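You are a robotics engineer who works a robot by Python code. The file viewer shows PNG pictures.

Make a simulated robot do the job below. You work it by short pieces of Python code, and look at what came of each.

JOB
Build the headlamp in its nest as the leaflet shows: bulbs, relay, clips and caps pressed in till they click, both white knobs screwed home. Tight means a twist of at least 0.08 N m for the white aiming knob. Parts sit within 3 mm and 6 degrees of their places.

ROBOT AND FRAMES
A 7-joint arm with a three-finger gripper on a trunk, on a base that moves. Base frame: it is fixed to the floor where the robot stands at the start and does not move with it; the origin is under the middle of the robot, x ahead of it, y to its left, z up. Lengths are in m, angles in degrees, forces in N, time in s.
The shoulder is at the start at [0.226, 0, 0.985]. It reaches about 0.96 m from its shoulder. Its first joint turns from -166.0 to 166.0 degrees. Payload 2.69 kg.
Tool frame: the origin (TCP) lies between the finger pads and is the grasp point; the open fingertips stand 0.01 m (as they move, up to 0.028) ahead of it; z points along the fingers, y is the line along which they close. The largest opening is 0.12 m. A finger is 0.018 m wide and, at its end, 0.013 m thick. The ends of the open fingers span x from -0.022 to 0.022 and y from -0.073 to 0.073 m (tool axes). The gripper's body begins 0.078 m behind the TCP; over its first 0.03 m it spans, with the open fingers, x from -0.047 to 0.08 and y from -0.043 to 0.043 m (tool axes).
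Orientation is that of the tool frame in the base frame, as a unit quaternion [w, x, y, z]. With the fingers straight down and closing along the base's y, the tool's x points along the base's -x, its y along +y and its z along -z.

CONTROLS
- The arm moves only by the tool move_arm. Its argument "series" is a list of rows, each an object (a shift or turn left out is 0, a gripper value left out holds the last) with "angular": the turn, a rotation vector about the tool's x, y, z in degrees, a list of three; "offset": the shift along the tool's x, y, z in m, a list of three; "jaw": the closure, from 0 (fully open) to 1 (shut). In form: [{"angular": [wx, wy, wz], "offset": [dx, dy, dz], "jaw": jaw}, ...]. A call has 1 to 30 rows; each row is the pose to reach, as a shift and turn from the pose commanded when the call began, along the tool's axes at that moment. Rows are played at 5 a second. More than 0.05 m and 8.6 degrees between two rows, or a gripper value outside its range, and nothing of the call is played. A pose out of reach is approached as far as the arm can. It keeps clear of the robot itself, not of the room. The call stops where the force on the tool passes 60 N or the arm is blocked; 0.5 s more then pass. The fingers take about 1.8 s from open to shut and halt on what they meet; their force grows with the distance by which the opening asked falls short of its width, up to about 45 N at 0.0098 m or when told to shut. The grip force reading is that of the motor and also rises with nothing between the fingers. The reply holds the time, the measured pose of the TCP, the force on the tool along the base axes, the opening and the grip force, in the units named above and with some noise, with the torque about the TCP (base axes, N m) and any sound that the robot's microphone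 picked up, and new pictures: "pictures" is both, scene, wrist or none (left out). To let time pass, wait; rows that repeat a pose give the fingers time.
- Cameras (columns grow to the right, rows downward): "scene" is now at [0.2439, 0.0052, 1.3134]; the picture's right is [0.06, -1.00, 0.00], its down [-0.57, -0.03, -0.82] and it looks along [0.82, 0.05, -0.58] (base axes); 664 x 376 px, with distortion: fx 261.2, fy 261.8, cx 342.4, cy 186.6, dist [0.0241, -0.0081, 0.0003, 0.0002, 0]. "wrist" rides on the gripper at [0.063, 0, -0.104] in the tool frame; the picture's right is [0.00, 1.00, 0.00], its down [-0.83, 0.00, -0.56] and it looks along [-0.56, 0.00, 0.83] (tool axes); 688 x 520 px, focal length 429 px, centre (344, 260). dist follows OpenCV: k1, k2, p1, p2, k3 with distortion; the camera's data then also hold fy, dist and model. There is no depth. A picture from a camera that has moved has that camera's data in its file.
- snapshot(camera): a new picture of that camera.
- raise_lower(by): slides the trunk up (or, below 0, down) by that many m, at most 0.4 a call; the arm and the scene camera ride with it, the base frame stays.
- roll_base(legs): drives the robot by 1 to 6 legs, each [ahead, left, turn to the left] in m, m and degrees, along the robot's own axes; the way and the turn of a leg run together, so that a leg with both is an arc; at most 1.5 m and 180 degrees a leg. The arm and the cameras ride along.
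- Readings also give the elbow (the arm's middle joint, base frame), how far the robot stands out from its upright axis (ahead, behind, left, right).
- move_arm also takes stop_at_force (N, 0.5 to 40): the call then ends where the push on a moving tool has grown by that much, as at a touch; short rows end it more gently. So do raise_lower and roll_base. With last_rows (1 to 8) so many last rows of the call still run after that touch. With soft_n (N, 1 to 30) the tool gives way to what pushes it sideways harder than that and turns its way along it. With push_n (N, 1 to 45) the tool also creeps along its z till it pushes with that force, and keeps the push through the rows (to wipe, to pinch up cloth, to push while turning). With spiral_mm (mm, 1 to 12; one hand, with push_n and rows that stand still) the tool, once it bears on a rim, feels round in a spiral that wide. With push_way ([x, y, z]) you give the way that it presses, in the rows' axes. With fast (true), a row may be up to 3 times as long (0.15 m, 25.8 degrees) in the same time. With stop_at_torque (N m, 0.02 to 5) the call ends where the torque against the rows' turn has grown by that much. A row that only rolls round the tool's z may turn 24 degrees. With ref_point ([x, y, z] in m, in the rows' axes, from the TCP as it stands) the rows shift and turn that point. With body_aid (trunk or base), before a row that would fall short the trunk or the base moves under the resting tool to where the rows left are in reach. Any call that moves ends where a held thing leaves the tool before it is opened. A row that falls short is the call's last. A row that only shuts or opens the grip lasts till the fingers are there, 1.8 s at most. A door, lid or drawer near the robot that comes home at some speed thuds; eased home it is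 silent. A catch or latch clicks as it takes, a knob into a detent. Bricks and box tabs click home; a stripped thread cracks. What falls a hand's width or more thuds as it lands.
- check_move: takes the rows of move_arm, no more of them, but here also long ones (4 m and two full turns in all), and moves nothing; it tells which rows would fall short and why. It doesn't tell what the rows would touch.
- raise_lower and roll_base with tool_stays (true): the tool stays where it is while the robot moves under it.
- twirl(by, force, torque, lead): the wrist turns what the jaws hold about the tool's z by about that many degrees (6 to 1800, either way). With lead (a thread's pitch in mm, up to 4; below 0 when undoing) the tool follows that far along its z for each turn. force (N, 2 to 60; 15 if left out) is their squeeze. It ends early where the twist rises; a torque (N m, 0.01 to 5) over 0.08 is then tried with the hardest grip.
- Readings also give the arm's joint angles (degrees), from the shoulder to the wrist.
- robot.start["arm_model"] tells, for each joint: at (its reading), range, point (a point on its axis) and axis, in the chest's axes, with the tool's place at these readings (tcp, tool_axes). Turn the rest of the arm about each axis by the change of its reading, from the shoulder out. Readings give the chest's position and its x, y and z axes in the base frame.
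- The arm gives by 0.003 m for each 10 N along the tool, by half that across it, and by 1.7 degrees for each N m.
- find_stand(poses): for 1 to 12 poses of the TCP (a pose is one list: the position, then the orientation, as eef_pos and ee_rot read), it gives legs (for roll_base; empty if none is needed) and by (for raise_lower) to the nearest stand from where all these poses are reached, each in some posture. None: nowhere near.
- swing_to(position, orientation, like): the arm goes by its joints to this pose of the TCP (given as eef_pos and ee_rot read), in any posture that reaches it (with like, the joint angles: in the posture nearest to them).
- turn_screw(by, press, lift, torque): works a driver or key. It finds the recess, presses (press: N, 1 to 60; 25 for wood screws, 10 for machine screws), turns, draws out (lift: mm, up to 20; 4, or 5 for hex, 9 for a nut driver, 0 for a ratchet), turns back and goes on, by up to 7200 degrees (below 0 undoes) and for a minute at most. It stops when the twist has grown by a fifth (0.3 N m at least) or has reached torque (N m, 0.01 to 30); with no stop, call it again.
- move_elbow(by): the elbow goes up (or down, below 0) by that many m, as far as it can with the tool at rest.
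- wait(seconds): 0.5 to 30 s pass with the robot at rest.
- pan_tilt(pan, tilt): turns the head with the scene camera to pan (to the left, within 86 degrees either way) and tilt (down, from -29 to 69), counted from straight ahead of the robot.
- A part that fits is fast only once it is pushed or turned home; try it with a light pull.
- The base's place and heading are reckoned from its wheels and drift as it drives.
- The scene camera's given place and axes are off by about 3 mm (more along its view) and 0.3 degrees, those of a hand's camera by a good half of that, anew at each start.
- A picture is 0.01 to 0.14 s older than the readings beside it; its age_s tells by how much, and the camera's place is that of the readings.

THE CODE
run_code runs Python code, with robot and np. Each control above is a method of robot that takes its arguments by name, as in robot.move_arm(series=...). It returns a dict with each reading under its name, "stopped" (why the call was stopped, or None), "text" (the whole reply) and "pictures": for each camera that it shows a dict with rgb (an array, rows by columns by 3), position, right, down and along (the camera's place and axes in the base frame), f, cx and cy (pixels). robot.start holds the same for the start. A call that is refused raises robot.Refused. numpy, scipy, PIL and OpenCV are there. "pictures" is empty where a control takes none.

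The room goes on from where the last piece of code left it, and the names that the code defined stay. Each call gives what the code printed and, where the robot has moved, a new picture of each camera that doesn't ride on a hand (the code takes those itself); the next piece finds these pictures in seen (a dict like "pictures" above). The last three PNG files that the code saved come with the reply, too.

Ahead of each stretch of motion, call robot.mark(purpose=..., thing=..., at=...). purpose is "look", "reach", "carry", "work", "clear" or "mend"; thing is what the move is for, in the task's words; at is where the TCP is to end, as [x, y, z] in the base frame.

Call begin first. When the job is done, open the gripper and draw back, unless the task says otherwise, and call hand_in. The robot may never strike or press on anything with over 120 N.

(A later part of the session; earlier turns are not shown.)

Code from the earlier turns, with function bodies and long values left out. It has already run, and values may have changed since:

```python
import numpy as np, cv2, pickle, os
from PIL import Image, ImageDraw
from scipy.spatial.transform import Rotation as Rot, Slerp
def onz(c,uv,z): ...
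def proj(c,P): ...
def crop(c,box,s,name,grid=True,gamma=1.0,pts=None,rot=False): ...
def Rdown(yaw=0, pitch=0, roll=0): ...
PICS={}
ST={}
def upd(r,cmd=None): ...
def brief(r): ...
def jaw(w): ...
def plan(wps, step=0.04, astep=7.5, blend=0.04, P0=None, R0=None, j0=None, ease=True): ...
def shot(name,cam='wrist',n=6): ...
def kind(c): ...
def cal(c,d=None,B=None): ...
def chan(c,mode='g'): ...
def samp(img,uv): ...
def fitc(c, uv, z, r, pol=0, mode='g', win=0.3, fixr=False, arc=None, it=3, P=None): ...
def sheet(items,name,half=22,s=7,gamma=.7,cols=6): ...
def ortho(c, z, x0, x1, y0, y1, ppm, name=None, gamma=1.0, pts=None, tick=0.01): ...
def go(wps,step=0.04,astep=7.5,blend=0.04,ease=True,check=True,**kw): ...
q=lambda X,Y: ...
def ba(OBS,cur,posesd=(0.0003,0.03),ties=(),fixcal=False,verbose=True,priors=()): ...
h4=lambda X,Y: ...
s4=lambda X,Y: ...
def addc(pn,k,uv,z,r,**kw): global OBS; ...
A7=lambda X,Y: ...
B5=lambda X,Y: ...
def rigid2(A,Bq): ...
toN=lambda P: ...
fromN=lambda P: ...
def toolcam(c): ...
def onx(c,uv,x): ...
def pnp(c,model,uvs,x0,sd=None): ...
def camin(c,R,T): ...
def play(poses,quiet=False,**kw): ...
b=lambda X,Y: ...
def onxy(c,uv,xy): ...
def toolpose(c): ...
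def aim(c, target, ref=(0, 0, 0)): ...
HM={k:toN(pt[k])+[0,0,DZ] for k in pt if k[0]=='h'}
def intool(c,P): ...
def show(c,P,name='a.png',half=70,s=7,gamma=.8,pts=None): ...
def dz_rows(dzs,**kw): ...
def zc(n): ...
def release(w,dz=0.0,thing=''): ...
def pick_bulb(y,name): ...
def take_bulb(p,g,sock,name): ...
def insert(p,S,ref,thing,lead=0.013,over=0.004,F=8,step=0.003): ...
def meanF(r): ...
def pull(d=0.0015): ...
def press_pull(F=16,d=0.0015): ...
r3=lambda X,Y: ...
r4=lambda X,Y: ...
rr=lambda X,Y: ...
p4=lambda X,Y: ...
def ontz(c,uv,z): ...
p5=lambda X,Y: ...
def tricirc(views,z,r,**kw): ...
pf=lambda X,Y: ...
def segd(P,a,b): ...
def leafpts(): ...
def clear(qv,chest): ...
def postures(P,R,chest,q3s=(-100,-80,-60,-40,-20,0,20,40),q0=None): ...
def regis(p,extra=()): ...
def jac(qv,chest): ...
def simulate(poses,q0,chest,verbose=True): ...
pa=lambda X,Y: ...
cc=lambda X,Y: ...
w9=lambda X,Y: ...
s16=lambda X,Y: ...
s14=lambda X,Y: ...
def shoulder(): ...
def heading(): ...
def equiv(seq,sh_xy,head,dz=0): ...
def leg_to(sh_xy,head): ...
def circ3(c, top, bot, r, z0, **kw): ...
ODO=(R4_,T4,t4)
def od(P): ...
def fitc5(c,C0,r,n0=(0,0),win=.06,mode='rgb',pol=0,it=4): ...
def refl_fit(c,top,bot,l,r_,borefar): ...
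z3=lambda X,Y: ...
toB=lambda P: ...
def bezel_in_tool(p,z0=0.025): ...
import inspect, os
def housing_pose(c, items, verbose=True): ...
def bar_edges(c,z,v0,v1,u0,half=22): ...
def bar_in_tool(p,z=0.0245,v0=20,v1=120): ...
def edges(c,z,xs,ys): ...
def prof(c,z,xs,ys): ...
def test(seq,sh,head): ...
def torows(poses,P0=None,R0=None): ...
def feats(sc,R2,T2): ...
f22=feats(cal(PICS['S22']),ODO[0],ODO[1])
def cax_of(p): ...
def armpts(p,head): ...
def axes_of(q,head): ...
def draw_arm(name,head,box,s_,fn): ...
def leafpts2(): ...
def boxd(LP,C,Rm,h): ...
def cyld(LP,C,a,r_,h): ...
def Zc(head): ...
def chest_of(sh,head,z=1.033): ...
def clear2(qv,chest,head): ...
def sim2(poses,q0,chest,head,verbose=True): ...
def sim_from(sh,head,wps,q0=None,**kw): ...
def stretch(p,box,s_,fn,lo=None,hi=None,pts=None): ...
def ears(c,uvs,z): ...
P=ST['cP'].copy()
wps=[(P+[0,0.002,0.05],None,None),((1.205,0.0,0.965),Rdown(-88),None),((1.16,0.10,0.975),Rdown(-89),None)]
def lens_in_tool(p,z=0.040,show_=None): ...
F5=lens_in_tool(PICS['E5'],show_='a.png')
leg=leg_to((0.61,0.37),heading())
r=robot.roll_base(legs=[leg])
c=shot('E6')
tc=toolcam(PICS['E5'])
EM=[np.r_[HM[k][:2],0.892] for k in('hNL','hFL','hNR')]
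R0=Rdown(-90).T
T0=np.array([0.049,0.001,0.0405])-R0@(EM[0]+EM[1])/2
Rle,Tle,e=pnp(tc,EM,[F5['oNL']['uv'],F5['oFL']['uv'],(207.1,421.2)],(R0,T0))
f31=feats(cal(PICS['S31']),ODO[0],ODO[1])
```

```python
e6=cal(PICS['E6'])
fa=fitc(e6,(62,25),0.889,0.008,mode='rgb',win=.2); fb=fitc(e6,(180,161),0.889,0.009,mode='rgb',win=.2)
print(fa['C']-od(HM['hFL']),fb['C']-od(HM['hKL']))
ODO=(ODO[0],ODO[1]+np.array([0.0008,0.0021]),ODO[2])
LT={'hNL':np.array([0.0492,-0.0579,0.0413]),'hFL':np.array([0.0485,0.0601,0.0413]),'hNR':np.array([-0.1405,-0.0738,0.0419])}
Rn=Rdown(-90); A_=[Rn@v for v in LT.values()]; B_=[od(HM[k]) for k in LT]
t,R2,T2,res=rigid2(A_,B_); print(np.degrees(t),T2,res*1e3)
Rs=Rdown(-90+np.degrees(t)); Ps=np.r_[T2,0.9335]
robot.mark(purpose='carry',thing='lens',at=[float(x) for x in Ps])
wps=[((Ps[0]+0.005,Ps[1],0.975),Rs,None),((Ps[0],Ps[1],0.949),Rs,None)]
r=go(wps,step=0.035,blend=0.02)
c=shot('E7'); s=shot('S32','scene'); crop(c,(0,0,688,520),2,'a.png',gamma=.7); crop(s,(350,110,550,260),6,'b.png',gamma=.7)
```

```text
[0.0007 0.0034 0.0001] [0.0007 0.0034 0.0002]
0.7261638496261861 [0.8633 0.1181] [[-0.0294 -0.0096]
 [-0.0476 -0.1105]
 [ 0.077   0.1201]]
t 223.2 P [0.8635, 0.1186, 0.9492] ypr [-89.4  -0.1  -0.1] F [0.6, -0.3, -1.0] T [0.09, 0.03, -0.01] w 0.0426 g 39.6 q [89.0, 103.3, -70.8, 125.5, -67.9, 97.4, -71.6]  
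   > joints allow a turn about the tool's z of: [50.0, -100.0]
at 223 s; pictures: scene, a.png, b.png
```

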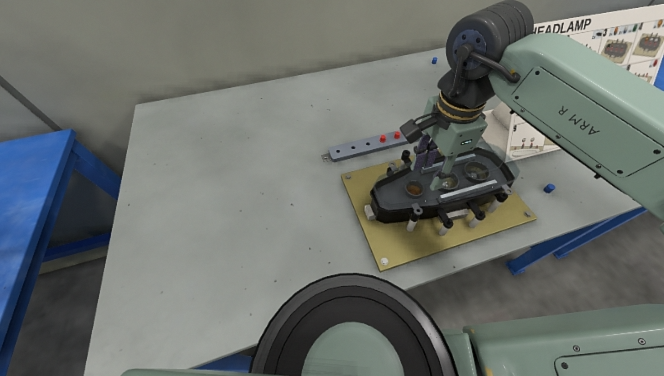

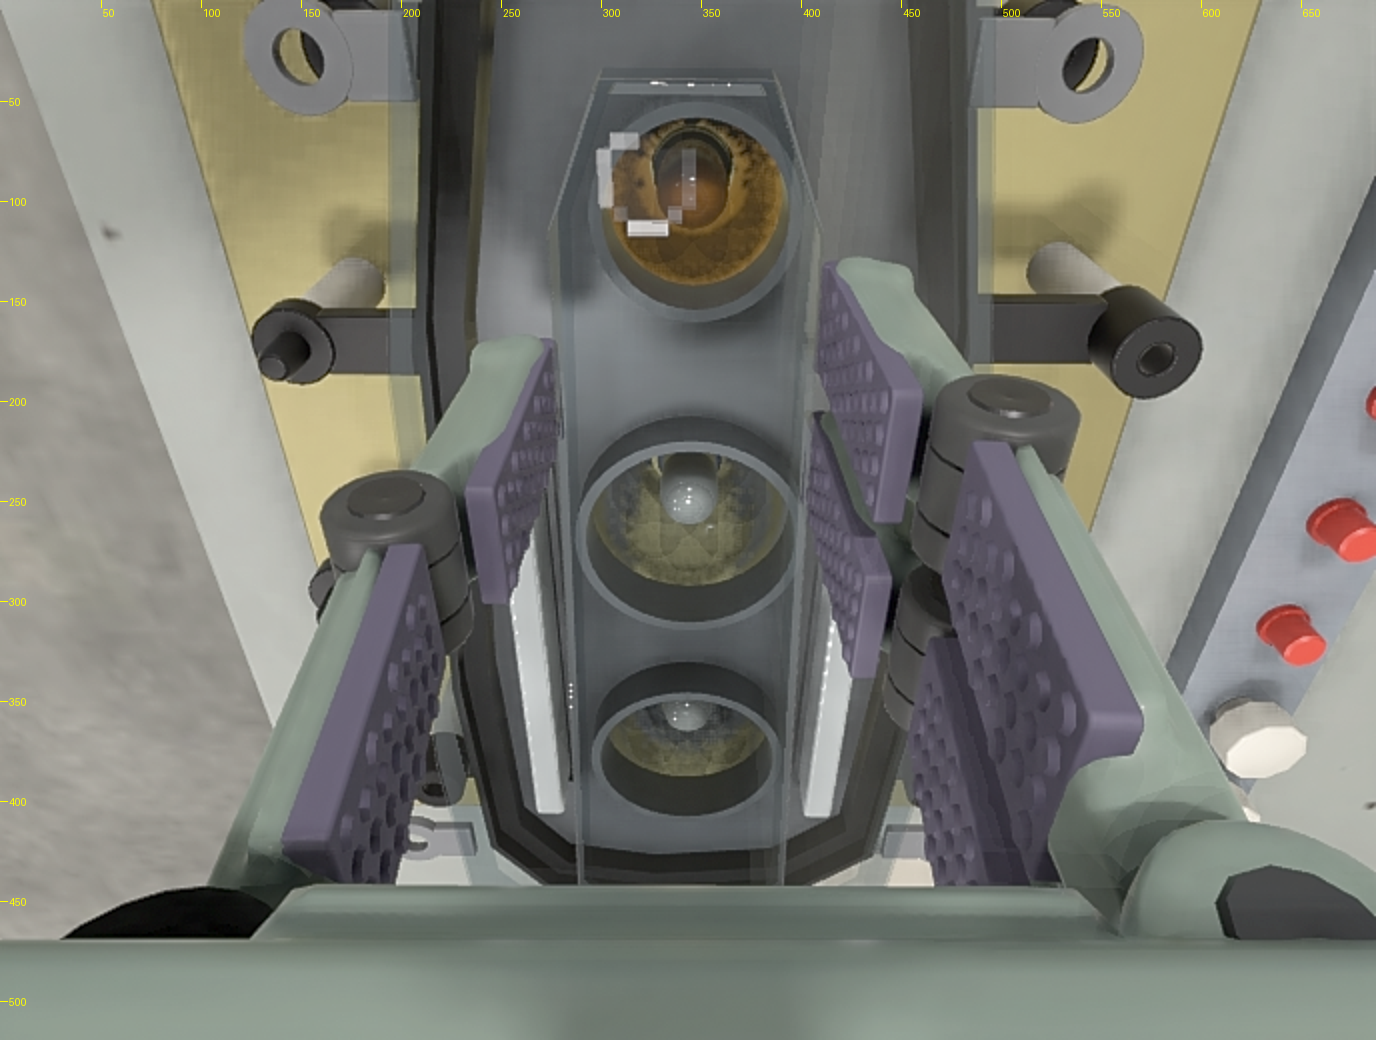

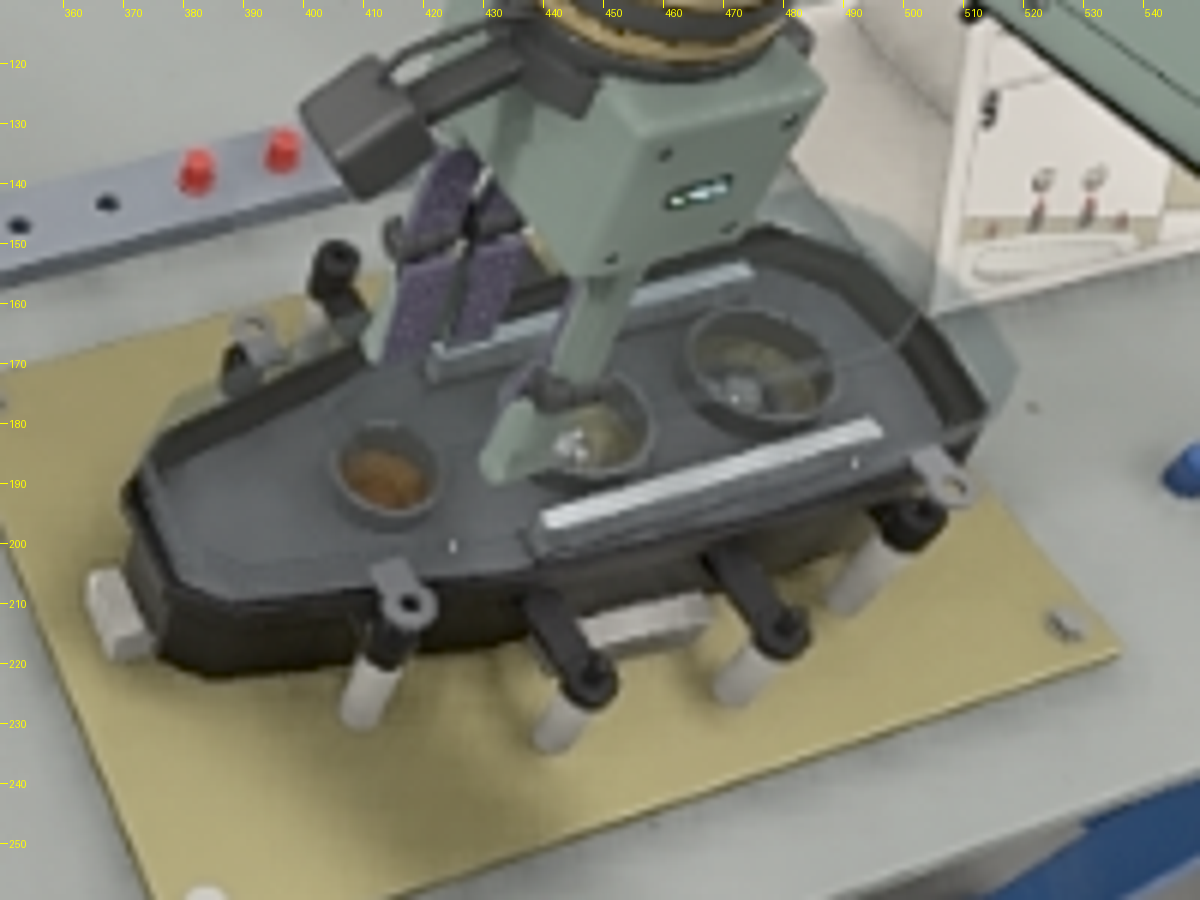

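```python
c=PICS['E7']; e7=cal(c)
hp=housing_pose(c,{'hKL':((578.5,179),0.009,{}),'nipL':((136,183.5),0.003,dict(win=.3)),'hNR':((219,392),0.0034,dict(win=.35))})
sheet([(k,hp['c'],f['uv'],f['out']) for k,f in hp['F'].items()],'a.png',half=36,s=4,cols=5)
for k,f in hp['F'].items(): print(k,f['C'],f['r'],f['C']-od(HM[k]))
Tp,Rp=toolpose(e7)
for k,v in LT.items():
    w_=Tp+Rp@v; h_=hp['R2']@HM[k][:2]+hp['T2']; print(k,'ear',w_,'boss',h_,'need',(h_-w_[:2])*1e3)
for k,uv,r_ in[('hs1',(347,107),0.0174),('hs2',(344,270),0.0244),('hs3',(343,379),0.0244)]:
    f=fitc(e7,None,0.8875,r_,P=od(HM[k]),win=.07,pol=1); print(k,f['C'],f['r'],f['C'][:2]-(hp['R2']@HM[k][:2]+hp['T2']))
# predicted boss outlines under the near ears
pts=[]
for k in('hNL','hFL'):
    C=np.r_[hp['R2']@HM[k][:2]+hp['T2'],0.889]; th=np.linspace(0,6.283,48); pts+=list(proj(e7,C+0.008*np.c_[np.cos(th),np.sin(th),0*th]))
crop(c,(115,0,215,70),10,'b.png',gamma=.6,pts=pts); crop(c,(480,0,580,70),10,'c.png',gamma=.6,pts=pts)
```

```text
rot 0.37 res mm [[0.5, 0.4], [-0.1, 1.1], [-0.4, -1.6]] pnp px [-0.  0.  0. -0.  0.  0.] tilt [3.2618 2.0596 1.0406]
hKL [0.9575 0.1142 0.8888] 0.008883228065723005 [-0.0008  0.0015  0.    ]
nipL [0.7749 0.1067 0.884 ] 0.00294192016452483 [-0.0002 -0.      0.    ]
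hNR [ 0.7918 -0.0207  0.889 ] 0.002932853757458182 [0.0006 0.0027 0.    ]
hNL ear [0.8037 0.1676 0.9066] boss [0.8042 0.1678] need [0.525  0.2097]
hFL ear [0.9217 0.169  0.9065] boss [0.9223 0.1692] need [0.5434 0.2603]
hNR ear [ 0.7911 -0.0223  0.9062] boss [ 0.7915 -0.0222] need [0.3382 0.0856]
hs1 [0.8633 0.1399 0.8875] 0.01741278488304374 [ 0.0009 -0.0006]
hs2 [0.8637 0.0659 0.8875] 0.024403985663098912 [ 0.0002 -0.0005]
hs3 [ 0.864  -0.0102  0.8875] 0.024437529644540344 [-0.0004 -0.0004]
at 223 s; pictures: a.png, b.png, c.png
```

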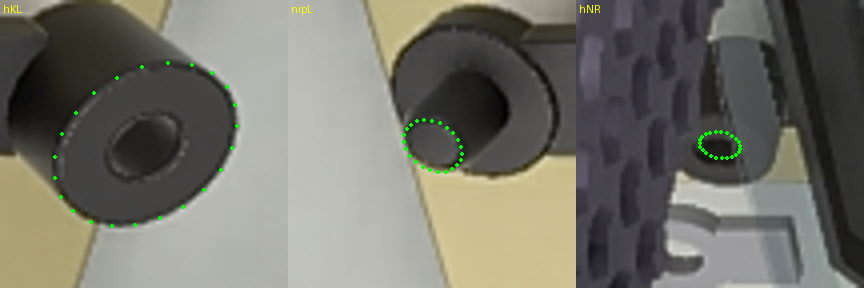

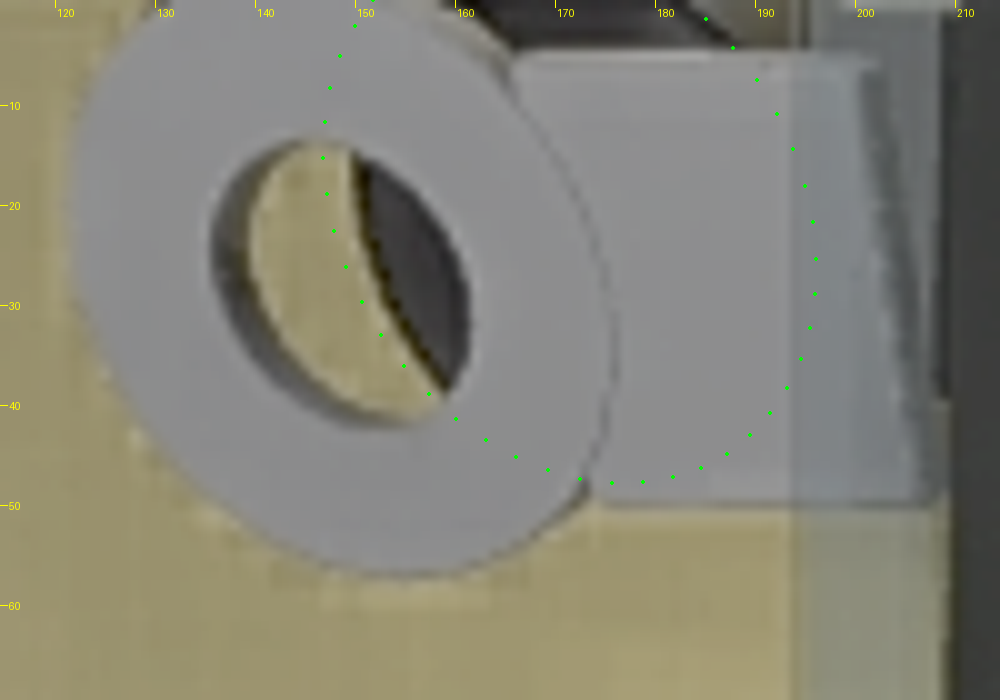

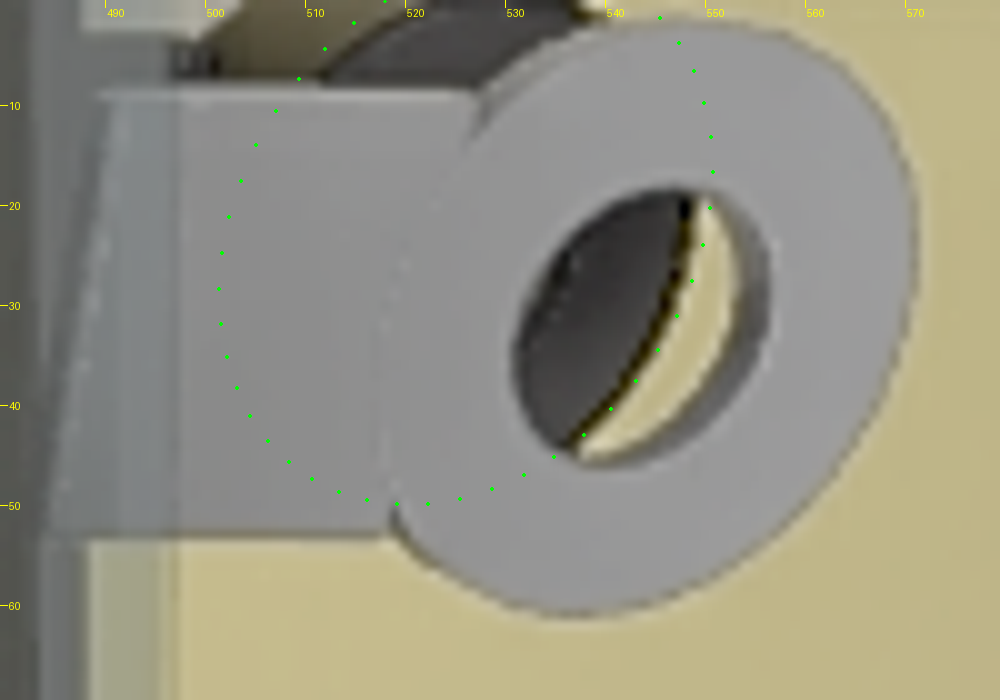

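```python
Pin=ST['cP']+[0.0003,0.0002,-0.0155]
ps=[(Pin+[0,0,d],ST['cR'],None) for d in [0.0125,0.0095,0.007,0.0045,0.002,0,-0.002,-0.004]]
r=play(ps,stop_at_force=4); print(Pin,ST['cP'])
c=shot('E8'); s=shot('S33','scene'); crop(c,(0,0,688,520),2,'a.png',gamma=.7); crop(s,(350,110,550,260),6,'b.png',gamma=.7)
im=Image.new('RGB',(1800,630)); im.paste(crop(c,(115,0,215,70),9,'/tmp/x.png',gamma=.6),(0,0)); im.paste(crop(c,(480,0,580,70),9,'/tmp/x.png',gamma=.6),(900,0)); im.save('c.png')
```

```text
t 224.8 P [0.863, 0.1185, 0.9394] ypr [-89.4   0.1  -0.2] F [0.5, 0.1, -0.8] T [0.01, 0.06, 0.04] w 0.0426 g 39.7 q [88.9, 102.7, -72.1, 126.2, -69.2, 96.7, -71.4] STOP: stopped in row 6: the force on the tool changed by as much as was asked; the commanded pose now lies on the row's line, as far along as the tool got
   > joints allow a turn about the tool's z of: [60.0, -100.0]
   > stopped in row 6: the force on the tool changed by as much as was asked; the commanded pose now lies on the row's line, as far along as the tool got
[0.8636 0.1183 0.9335] [0.8636 0.1183 0.9394]
at 225 s; pictures: scene, b.png, x.png, c.png
```

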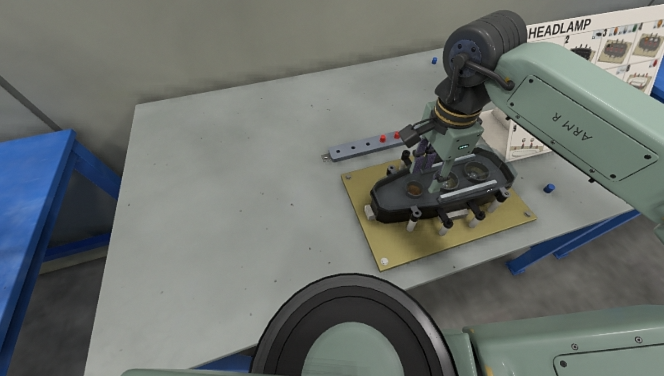

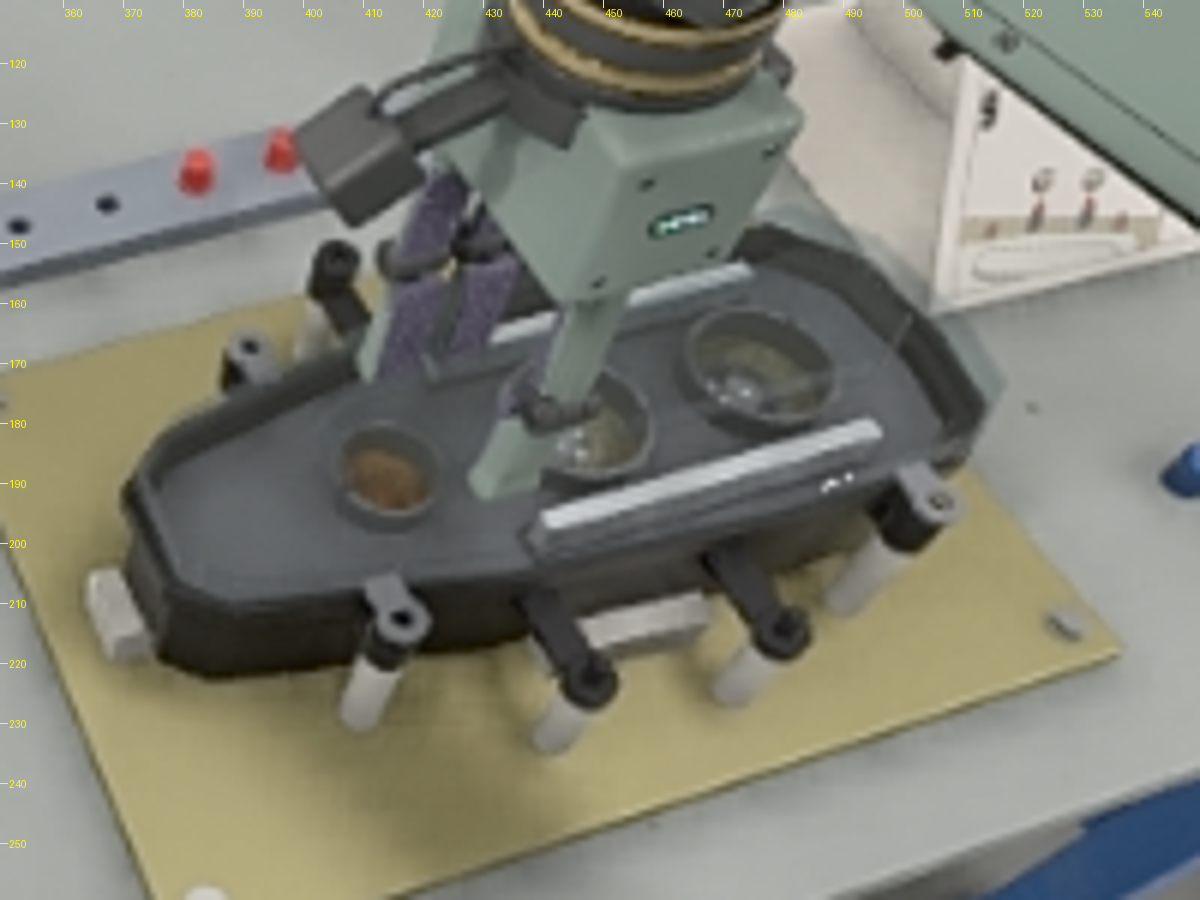

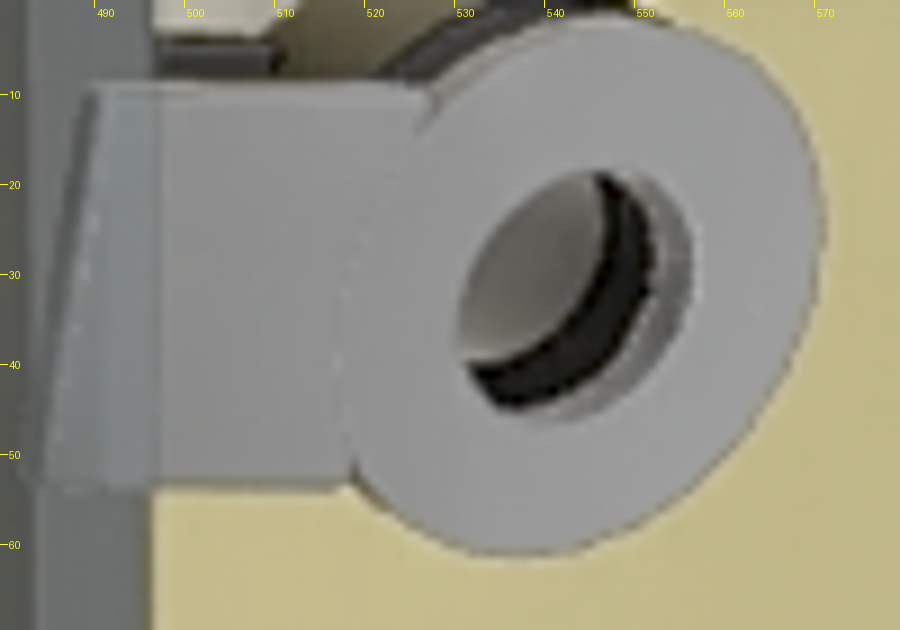

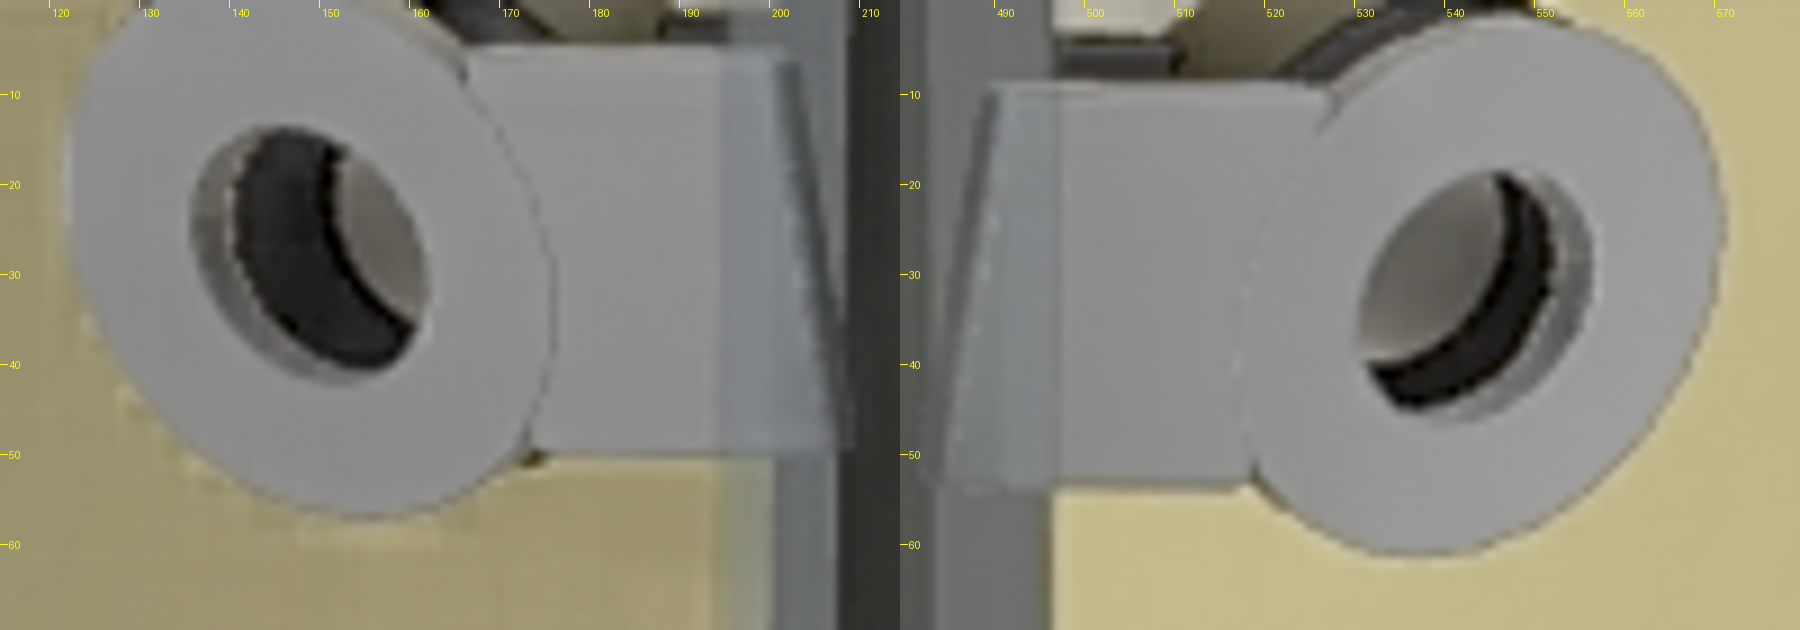

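```python
c=PICS['E8']; e8=cal(c); tc=toolcam(c); crop(c,(0,0,688,520),2,'a.png',gamma=.7)
F8=lens_in_tool(c,z=0.0413)
for zb in(0.049,0.0505,0.052):
    a_=fitc(tc,(163,24.5),zb,0.0033,mode='g',pol=-1,win=.3,arc=(190,270),fixr=True); b2=fitc(tc,(534,27),zb,0.0033,mode='g',pol=-1,win=.3,arc=(95,195),fixr=True)
    print(zb,a_['C'],b2['C'],np.linalg.norm(a_['C']-b2['C']).round(4),'mid',(a_['C']+b2['C'])/2-(F8['oNL']['C']+F8['oFL']['C'])/2)
sheet([('a',tc,a_['uv'],a_['out']),('b',tc,b2['uv'],b2['out'])],'b.png',half=24,s=10)
stretch(c,(190,370,500,445),5,'c.png',10,170)
```

```text
hNL [ 0.0493 -0.0577  0.0413] 0.00377 0.06
hFL [0.0484 0.0601 0.0413] 0.00376 0.06
oNL [ 0.0492 -0.0577  0.0413] 0.00794 0.12
oFL [0.0484 0.0601 0.0413] 0.00798 0.09
hNR [-0.1362 -0.0731  0.0413] 0.008 0.06
0.049 [ 0.0495 -0.0562  0.049 ] [0.049  0.0604 0.049 ] 0.1166 mid [0.0004 0.0009 0.0077]
0.0505 [ 0.0493 -0.0568  0.0505] [0.0488 0.061  0.0505] 0.1178 mid [0.0003 0.0009 0.0092]
0.052 [ 0.0492 -0.0574  0.052 ] [0.0486 0.0617 0.052 ] 0.119 mid [0.0001 0.0009 0.0107]
at 225 s; pictures: a.png, b.png, c.png
```

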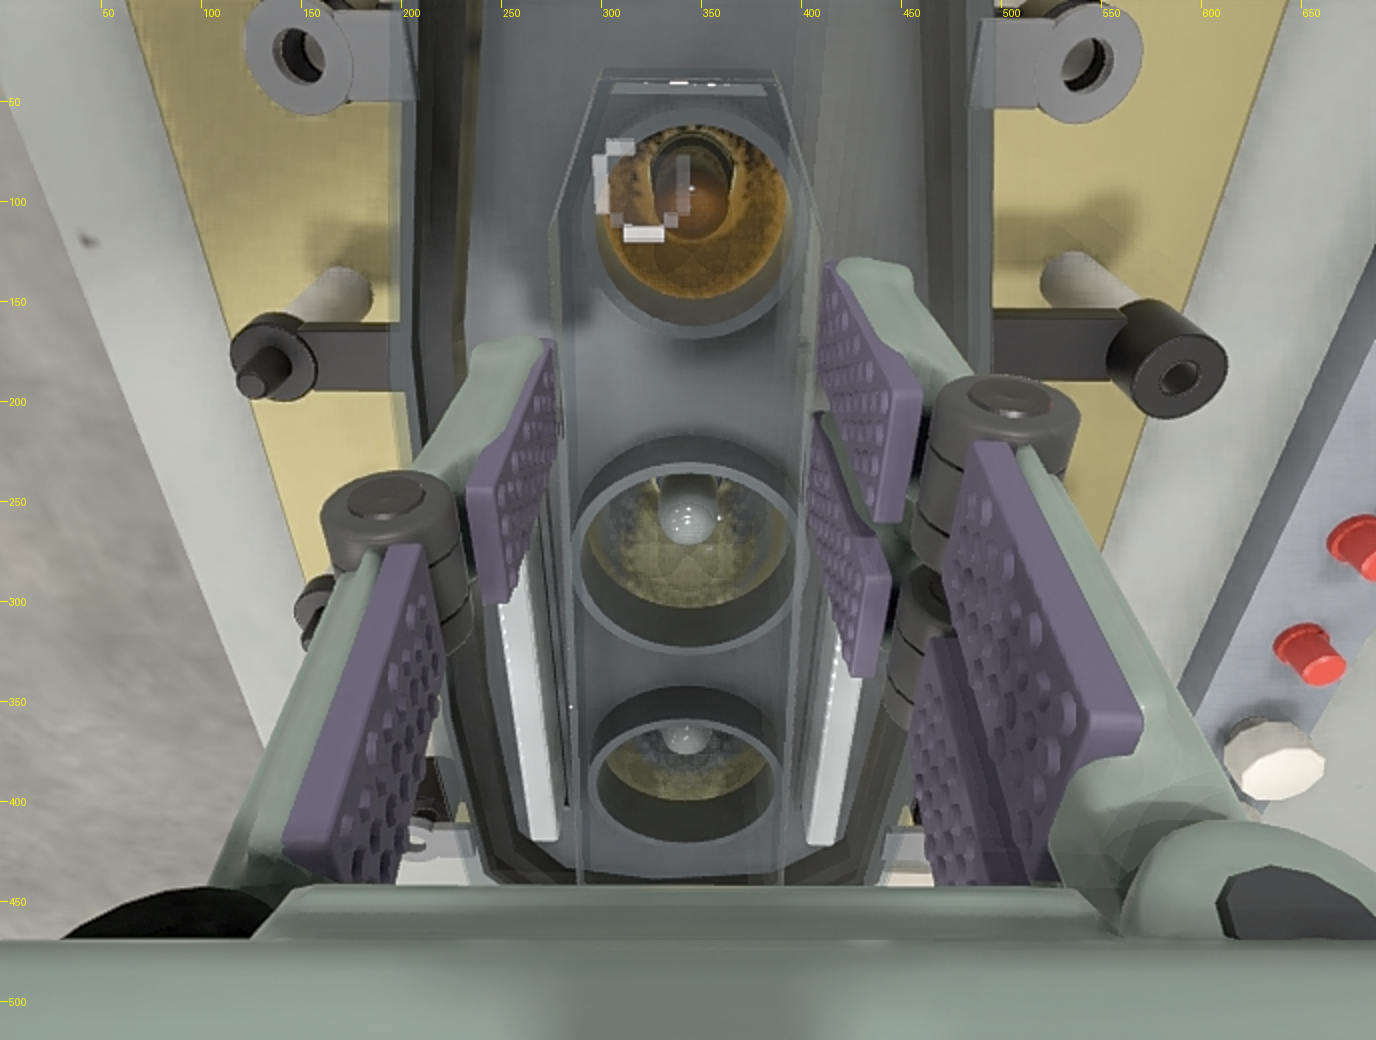

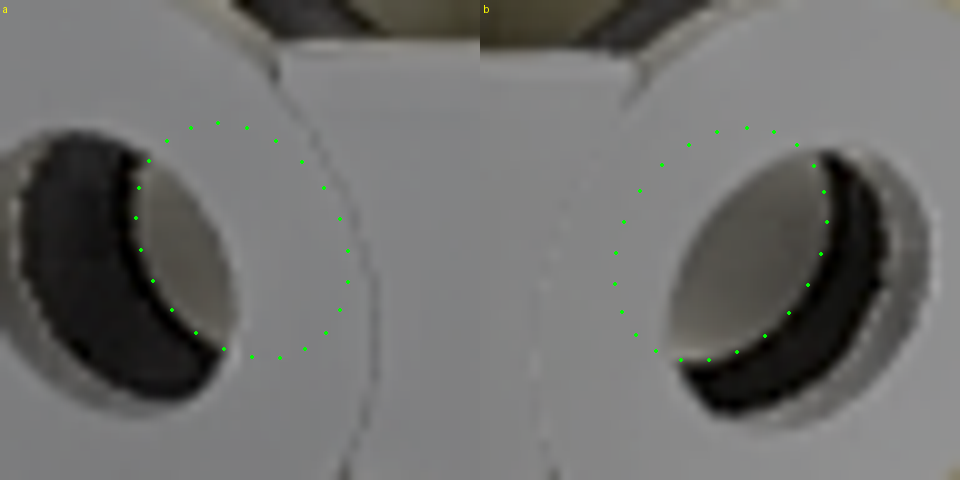

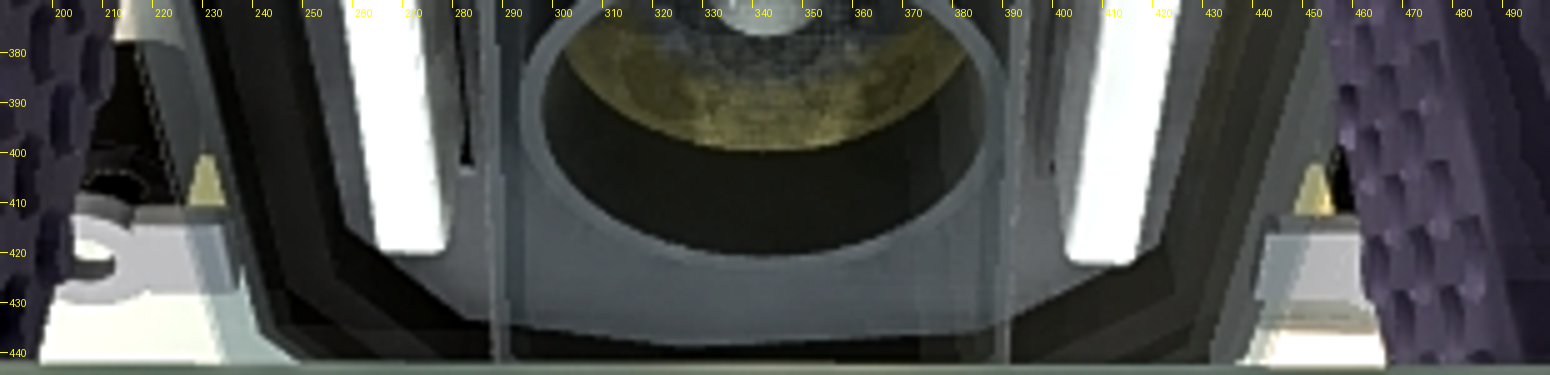

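```python
P=ST['cP'].copy(); Rin=Rot.from_euler('z',-0.14,degrees=True).as_matrix()@ST['cR']
ps=[(P+[dx,0.0002,dz],Rin,None) for dx,dz in [(0.0005,0),(0.0009,-0.0005),(0.0009,-0.0015),(0.0009,-0.003),(0.0008,-0.0045),(0.0008,-0.006),(0.0008,-0.0075),(0.0008,-0.009),(0.0008,-0.0105)]]
r=play(ps,stop_at_force=4); print(ST['cP'])
c=shot('E9'); s=shot('S34','scene')
im=Image.new('RGB',(1800,630)); im.paste(crop(c,(115,0,215,70),9,'/tmp/x.png',gamma=.6),(0,0)); im.paste(crop(c,(480,0,580,70),9,'/tmp/x.png',gamma=.6),(900,0)); os.remove('/tmp/x.png')
crop(c,(0,0,688,520),2,'a.png',gamma=.7); crop(s,(350,110,550,260),6,'b.png',gamma=.7); im.save('c.png')
```

```text
t 227.0 P [0.8628, 0.1183, 0.933] ypr [-89.4   0.2  -0.2] F [0.1, -0.6, -0.2] T [-0.14, -0.16, 0.08] w 0.0426 g 39.7 q [88.8, 102.3, -72.8, 126.6, -70.0, 96.2, -71.2] STOP: stopped in row 9: the force on the tool changed by as much as was asked; the commanded pose now lies on the row's line, as far along as the tool got
   > joints allow a turn about the tool's z of: [70.0, -100.0]
   > stopped in row 9: the force on the tool changed by as much as was asked; the commanded pose now lies on the row's line, as far along as the tool got
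[0.8644 0.1185 0.933 ]
at 227 s; pictures: scene, a.png, b.png, c.png
```

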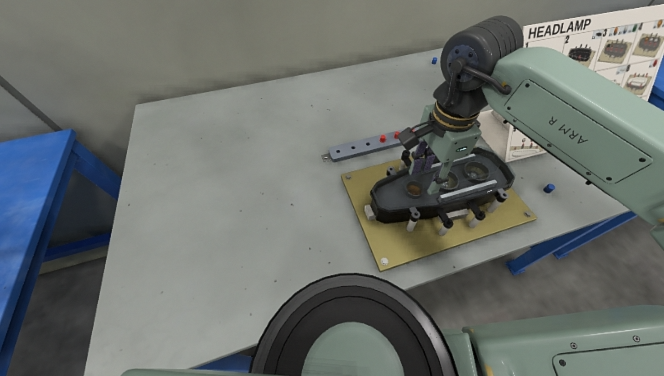

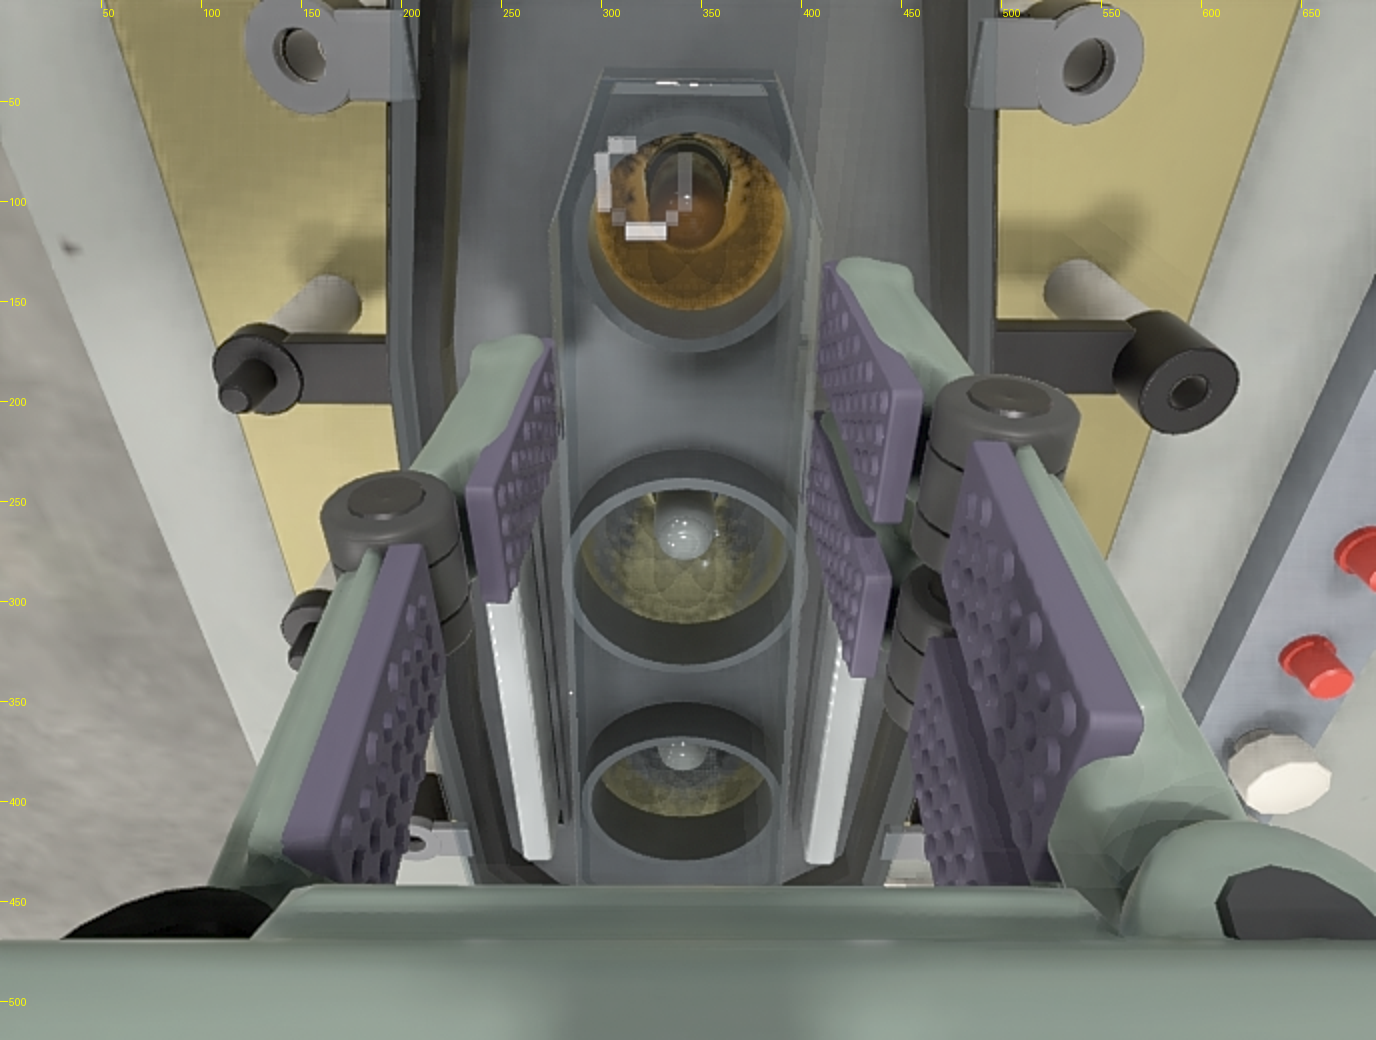

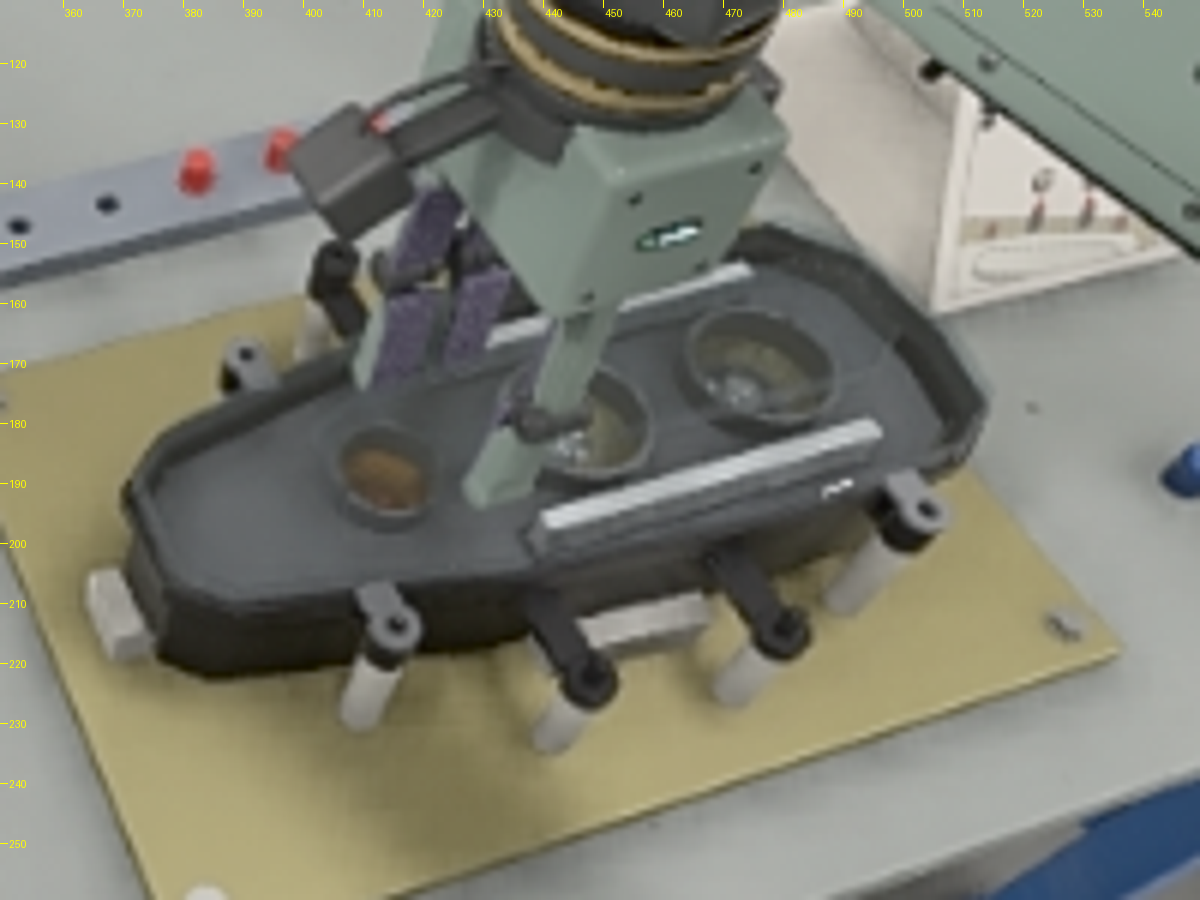

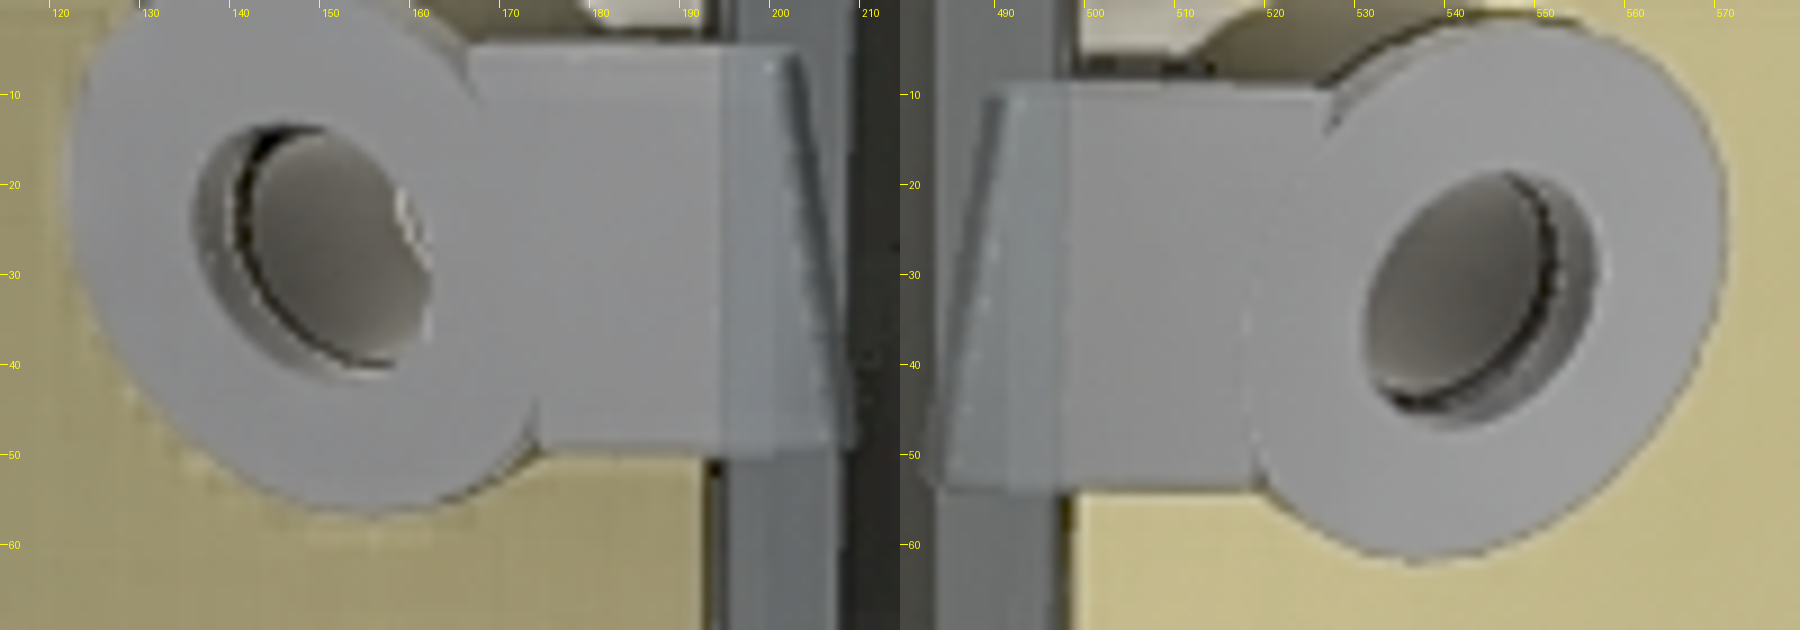

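```python
r=release(0.052,thing='lens')
P=ST['cP'].copy()
r=go([(P+[0,0,0.022],None,jaw(0.052)),(P+[0.006,0,0.04],None,jaw(0.044))],step=0.02)
c=shot('E10'); s=shot('S35','scene')
crop(c,(0,0,688,520),2,'a.png',gamma=.7)
im=Image.new('RGB',(1500,750))
im.paste(crop(PICS['G9'],(630,180,690,240),12,'b.png',gamma=1),(0,0)); im.paste(crop(PICS['E1'],(252,92,312,152),12,'b.png',gamma=1),(760,0)); im.save('b.png')
crop(s,(350,110,550,260),6,'c.png',gamma=.7)
```

```text
t 227.6 P [0.8633, 0.1199, 0.9336] ypr [-89.4  -0.2   0.1] F [0.4, -0.3, -0.2] T [0.0, 0.02, 0.03] w 0.0519 g 0.1 q [88.9, 102.0, -72.8, 126.5, -69.8, 96.1, -71.3]  
   > mean force: [-0.05, -0.13, 0.17]
   > joints allow a turn about the tool's z of: [70.0, -100.0]
t 228.8 P [0.8693, 0.1196, 0.9747] ypr [-89.4  -0.3   0.2] F [0.5, 0.6, -0.2] T [-0.05, -0.01, 0.0] w 0.0439 g 0.0 q [87.5, 104.8, -68.4, 122.8, -65.4, 99.0, -71.8]  
   > joints allow a turn about the tool's z of: [40.0, -100.0]
at 229 s; pictures: scene, a.png, b.png, c.png
```

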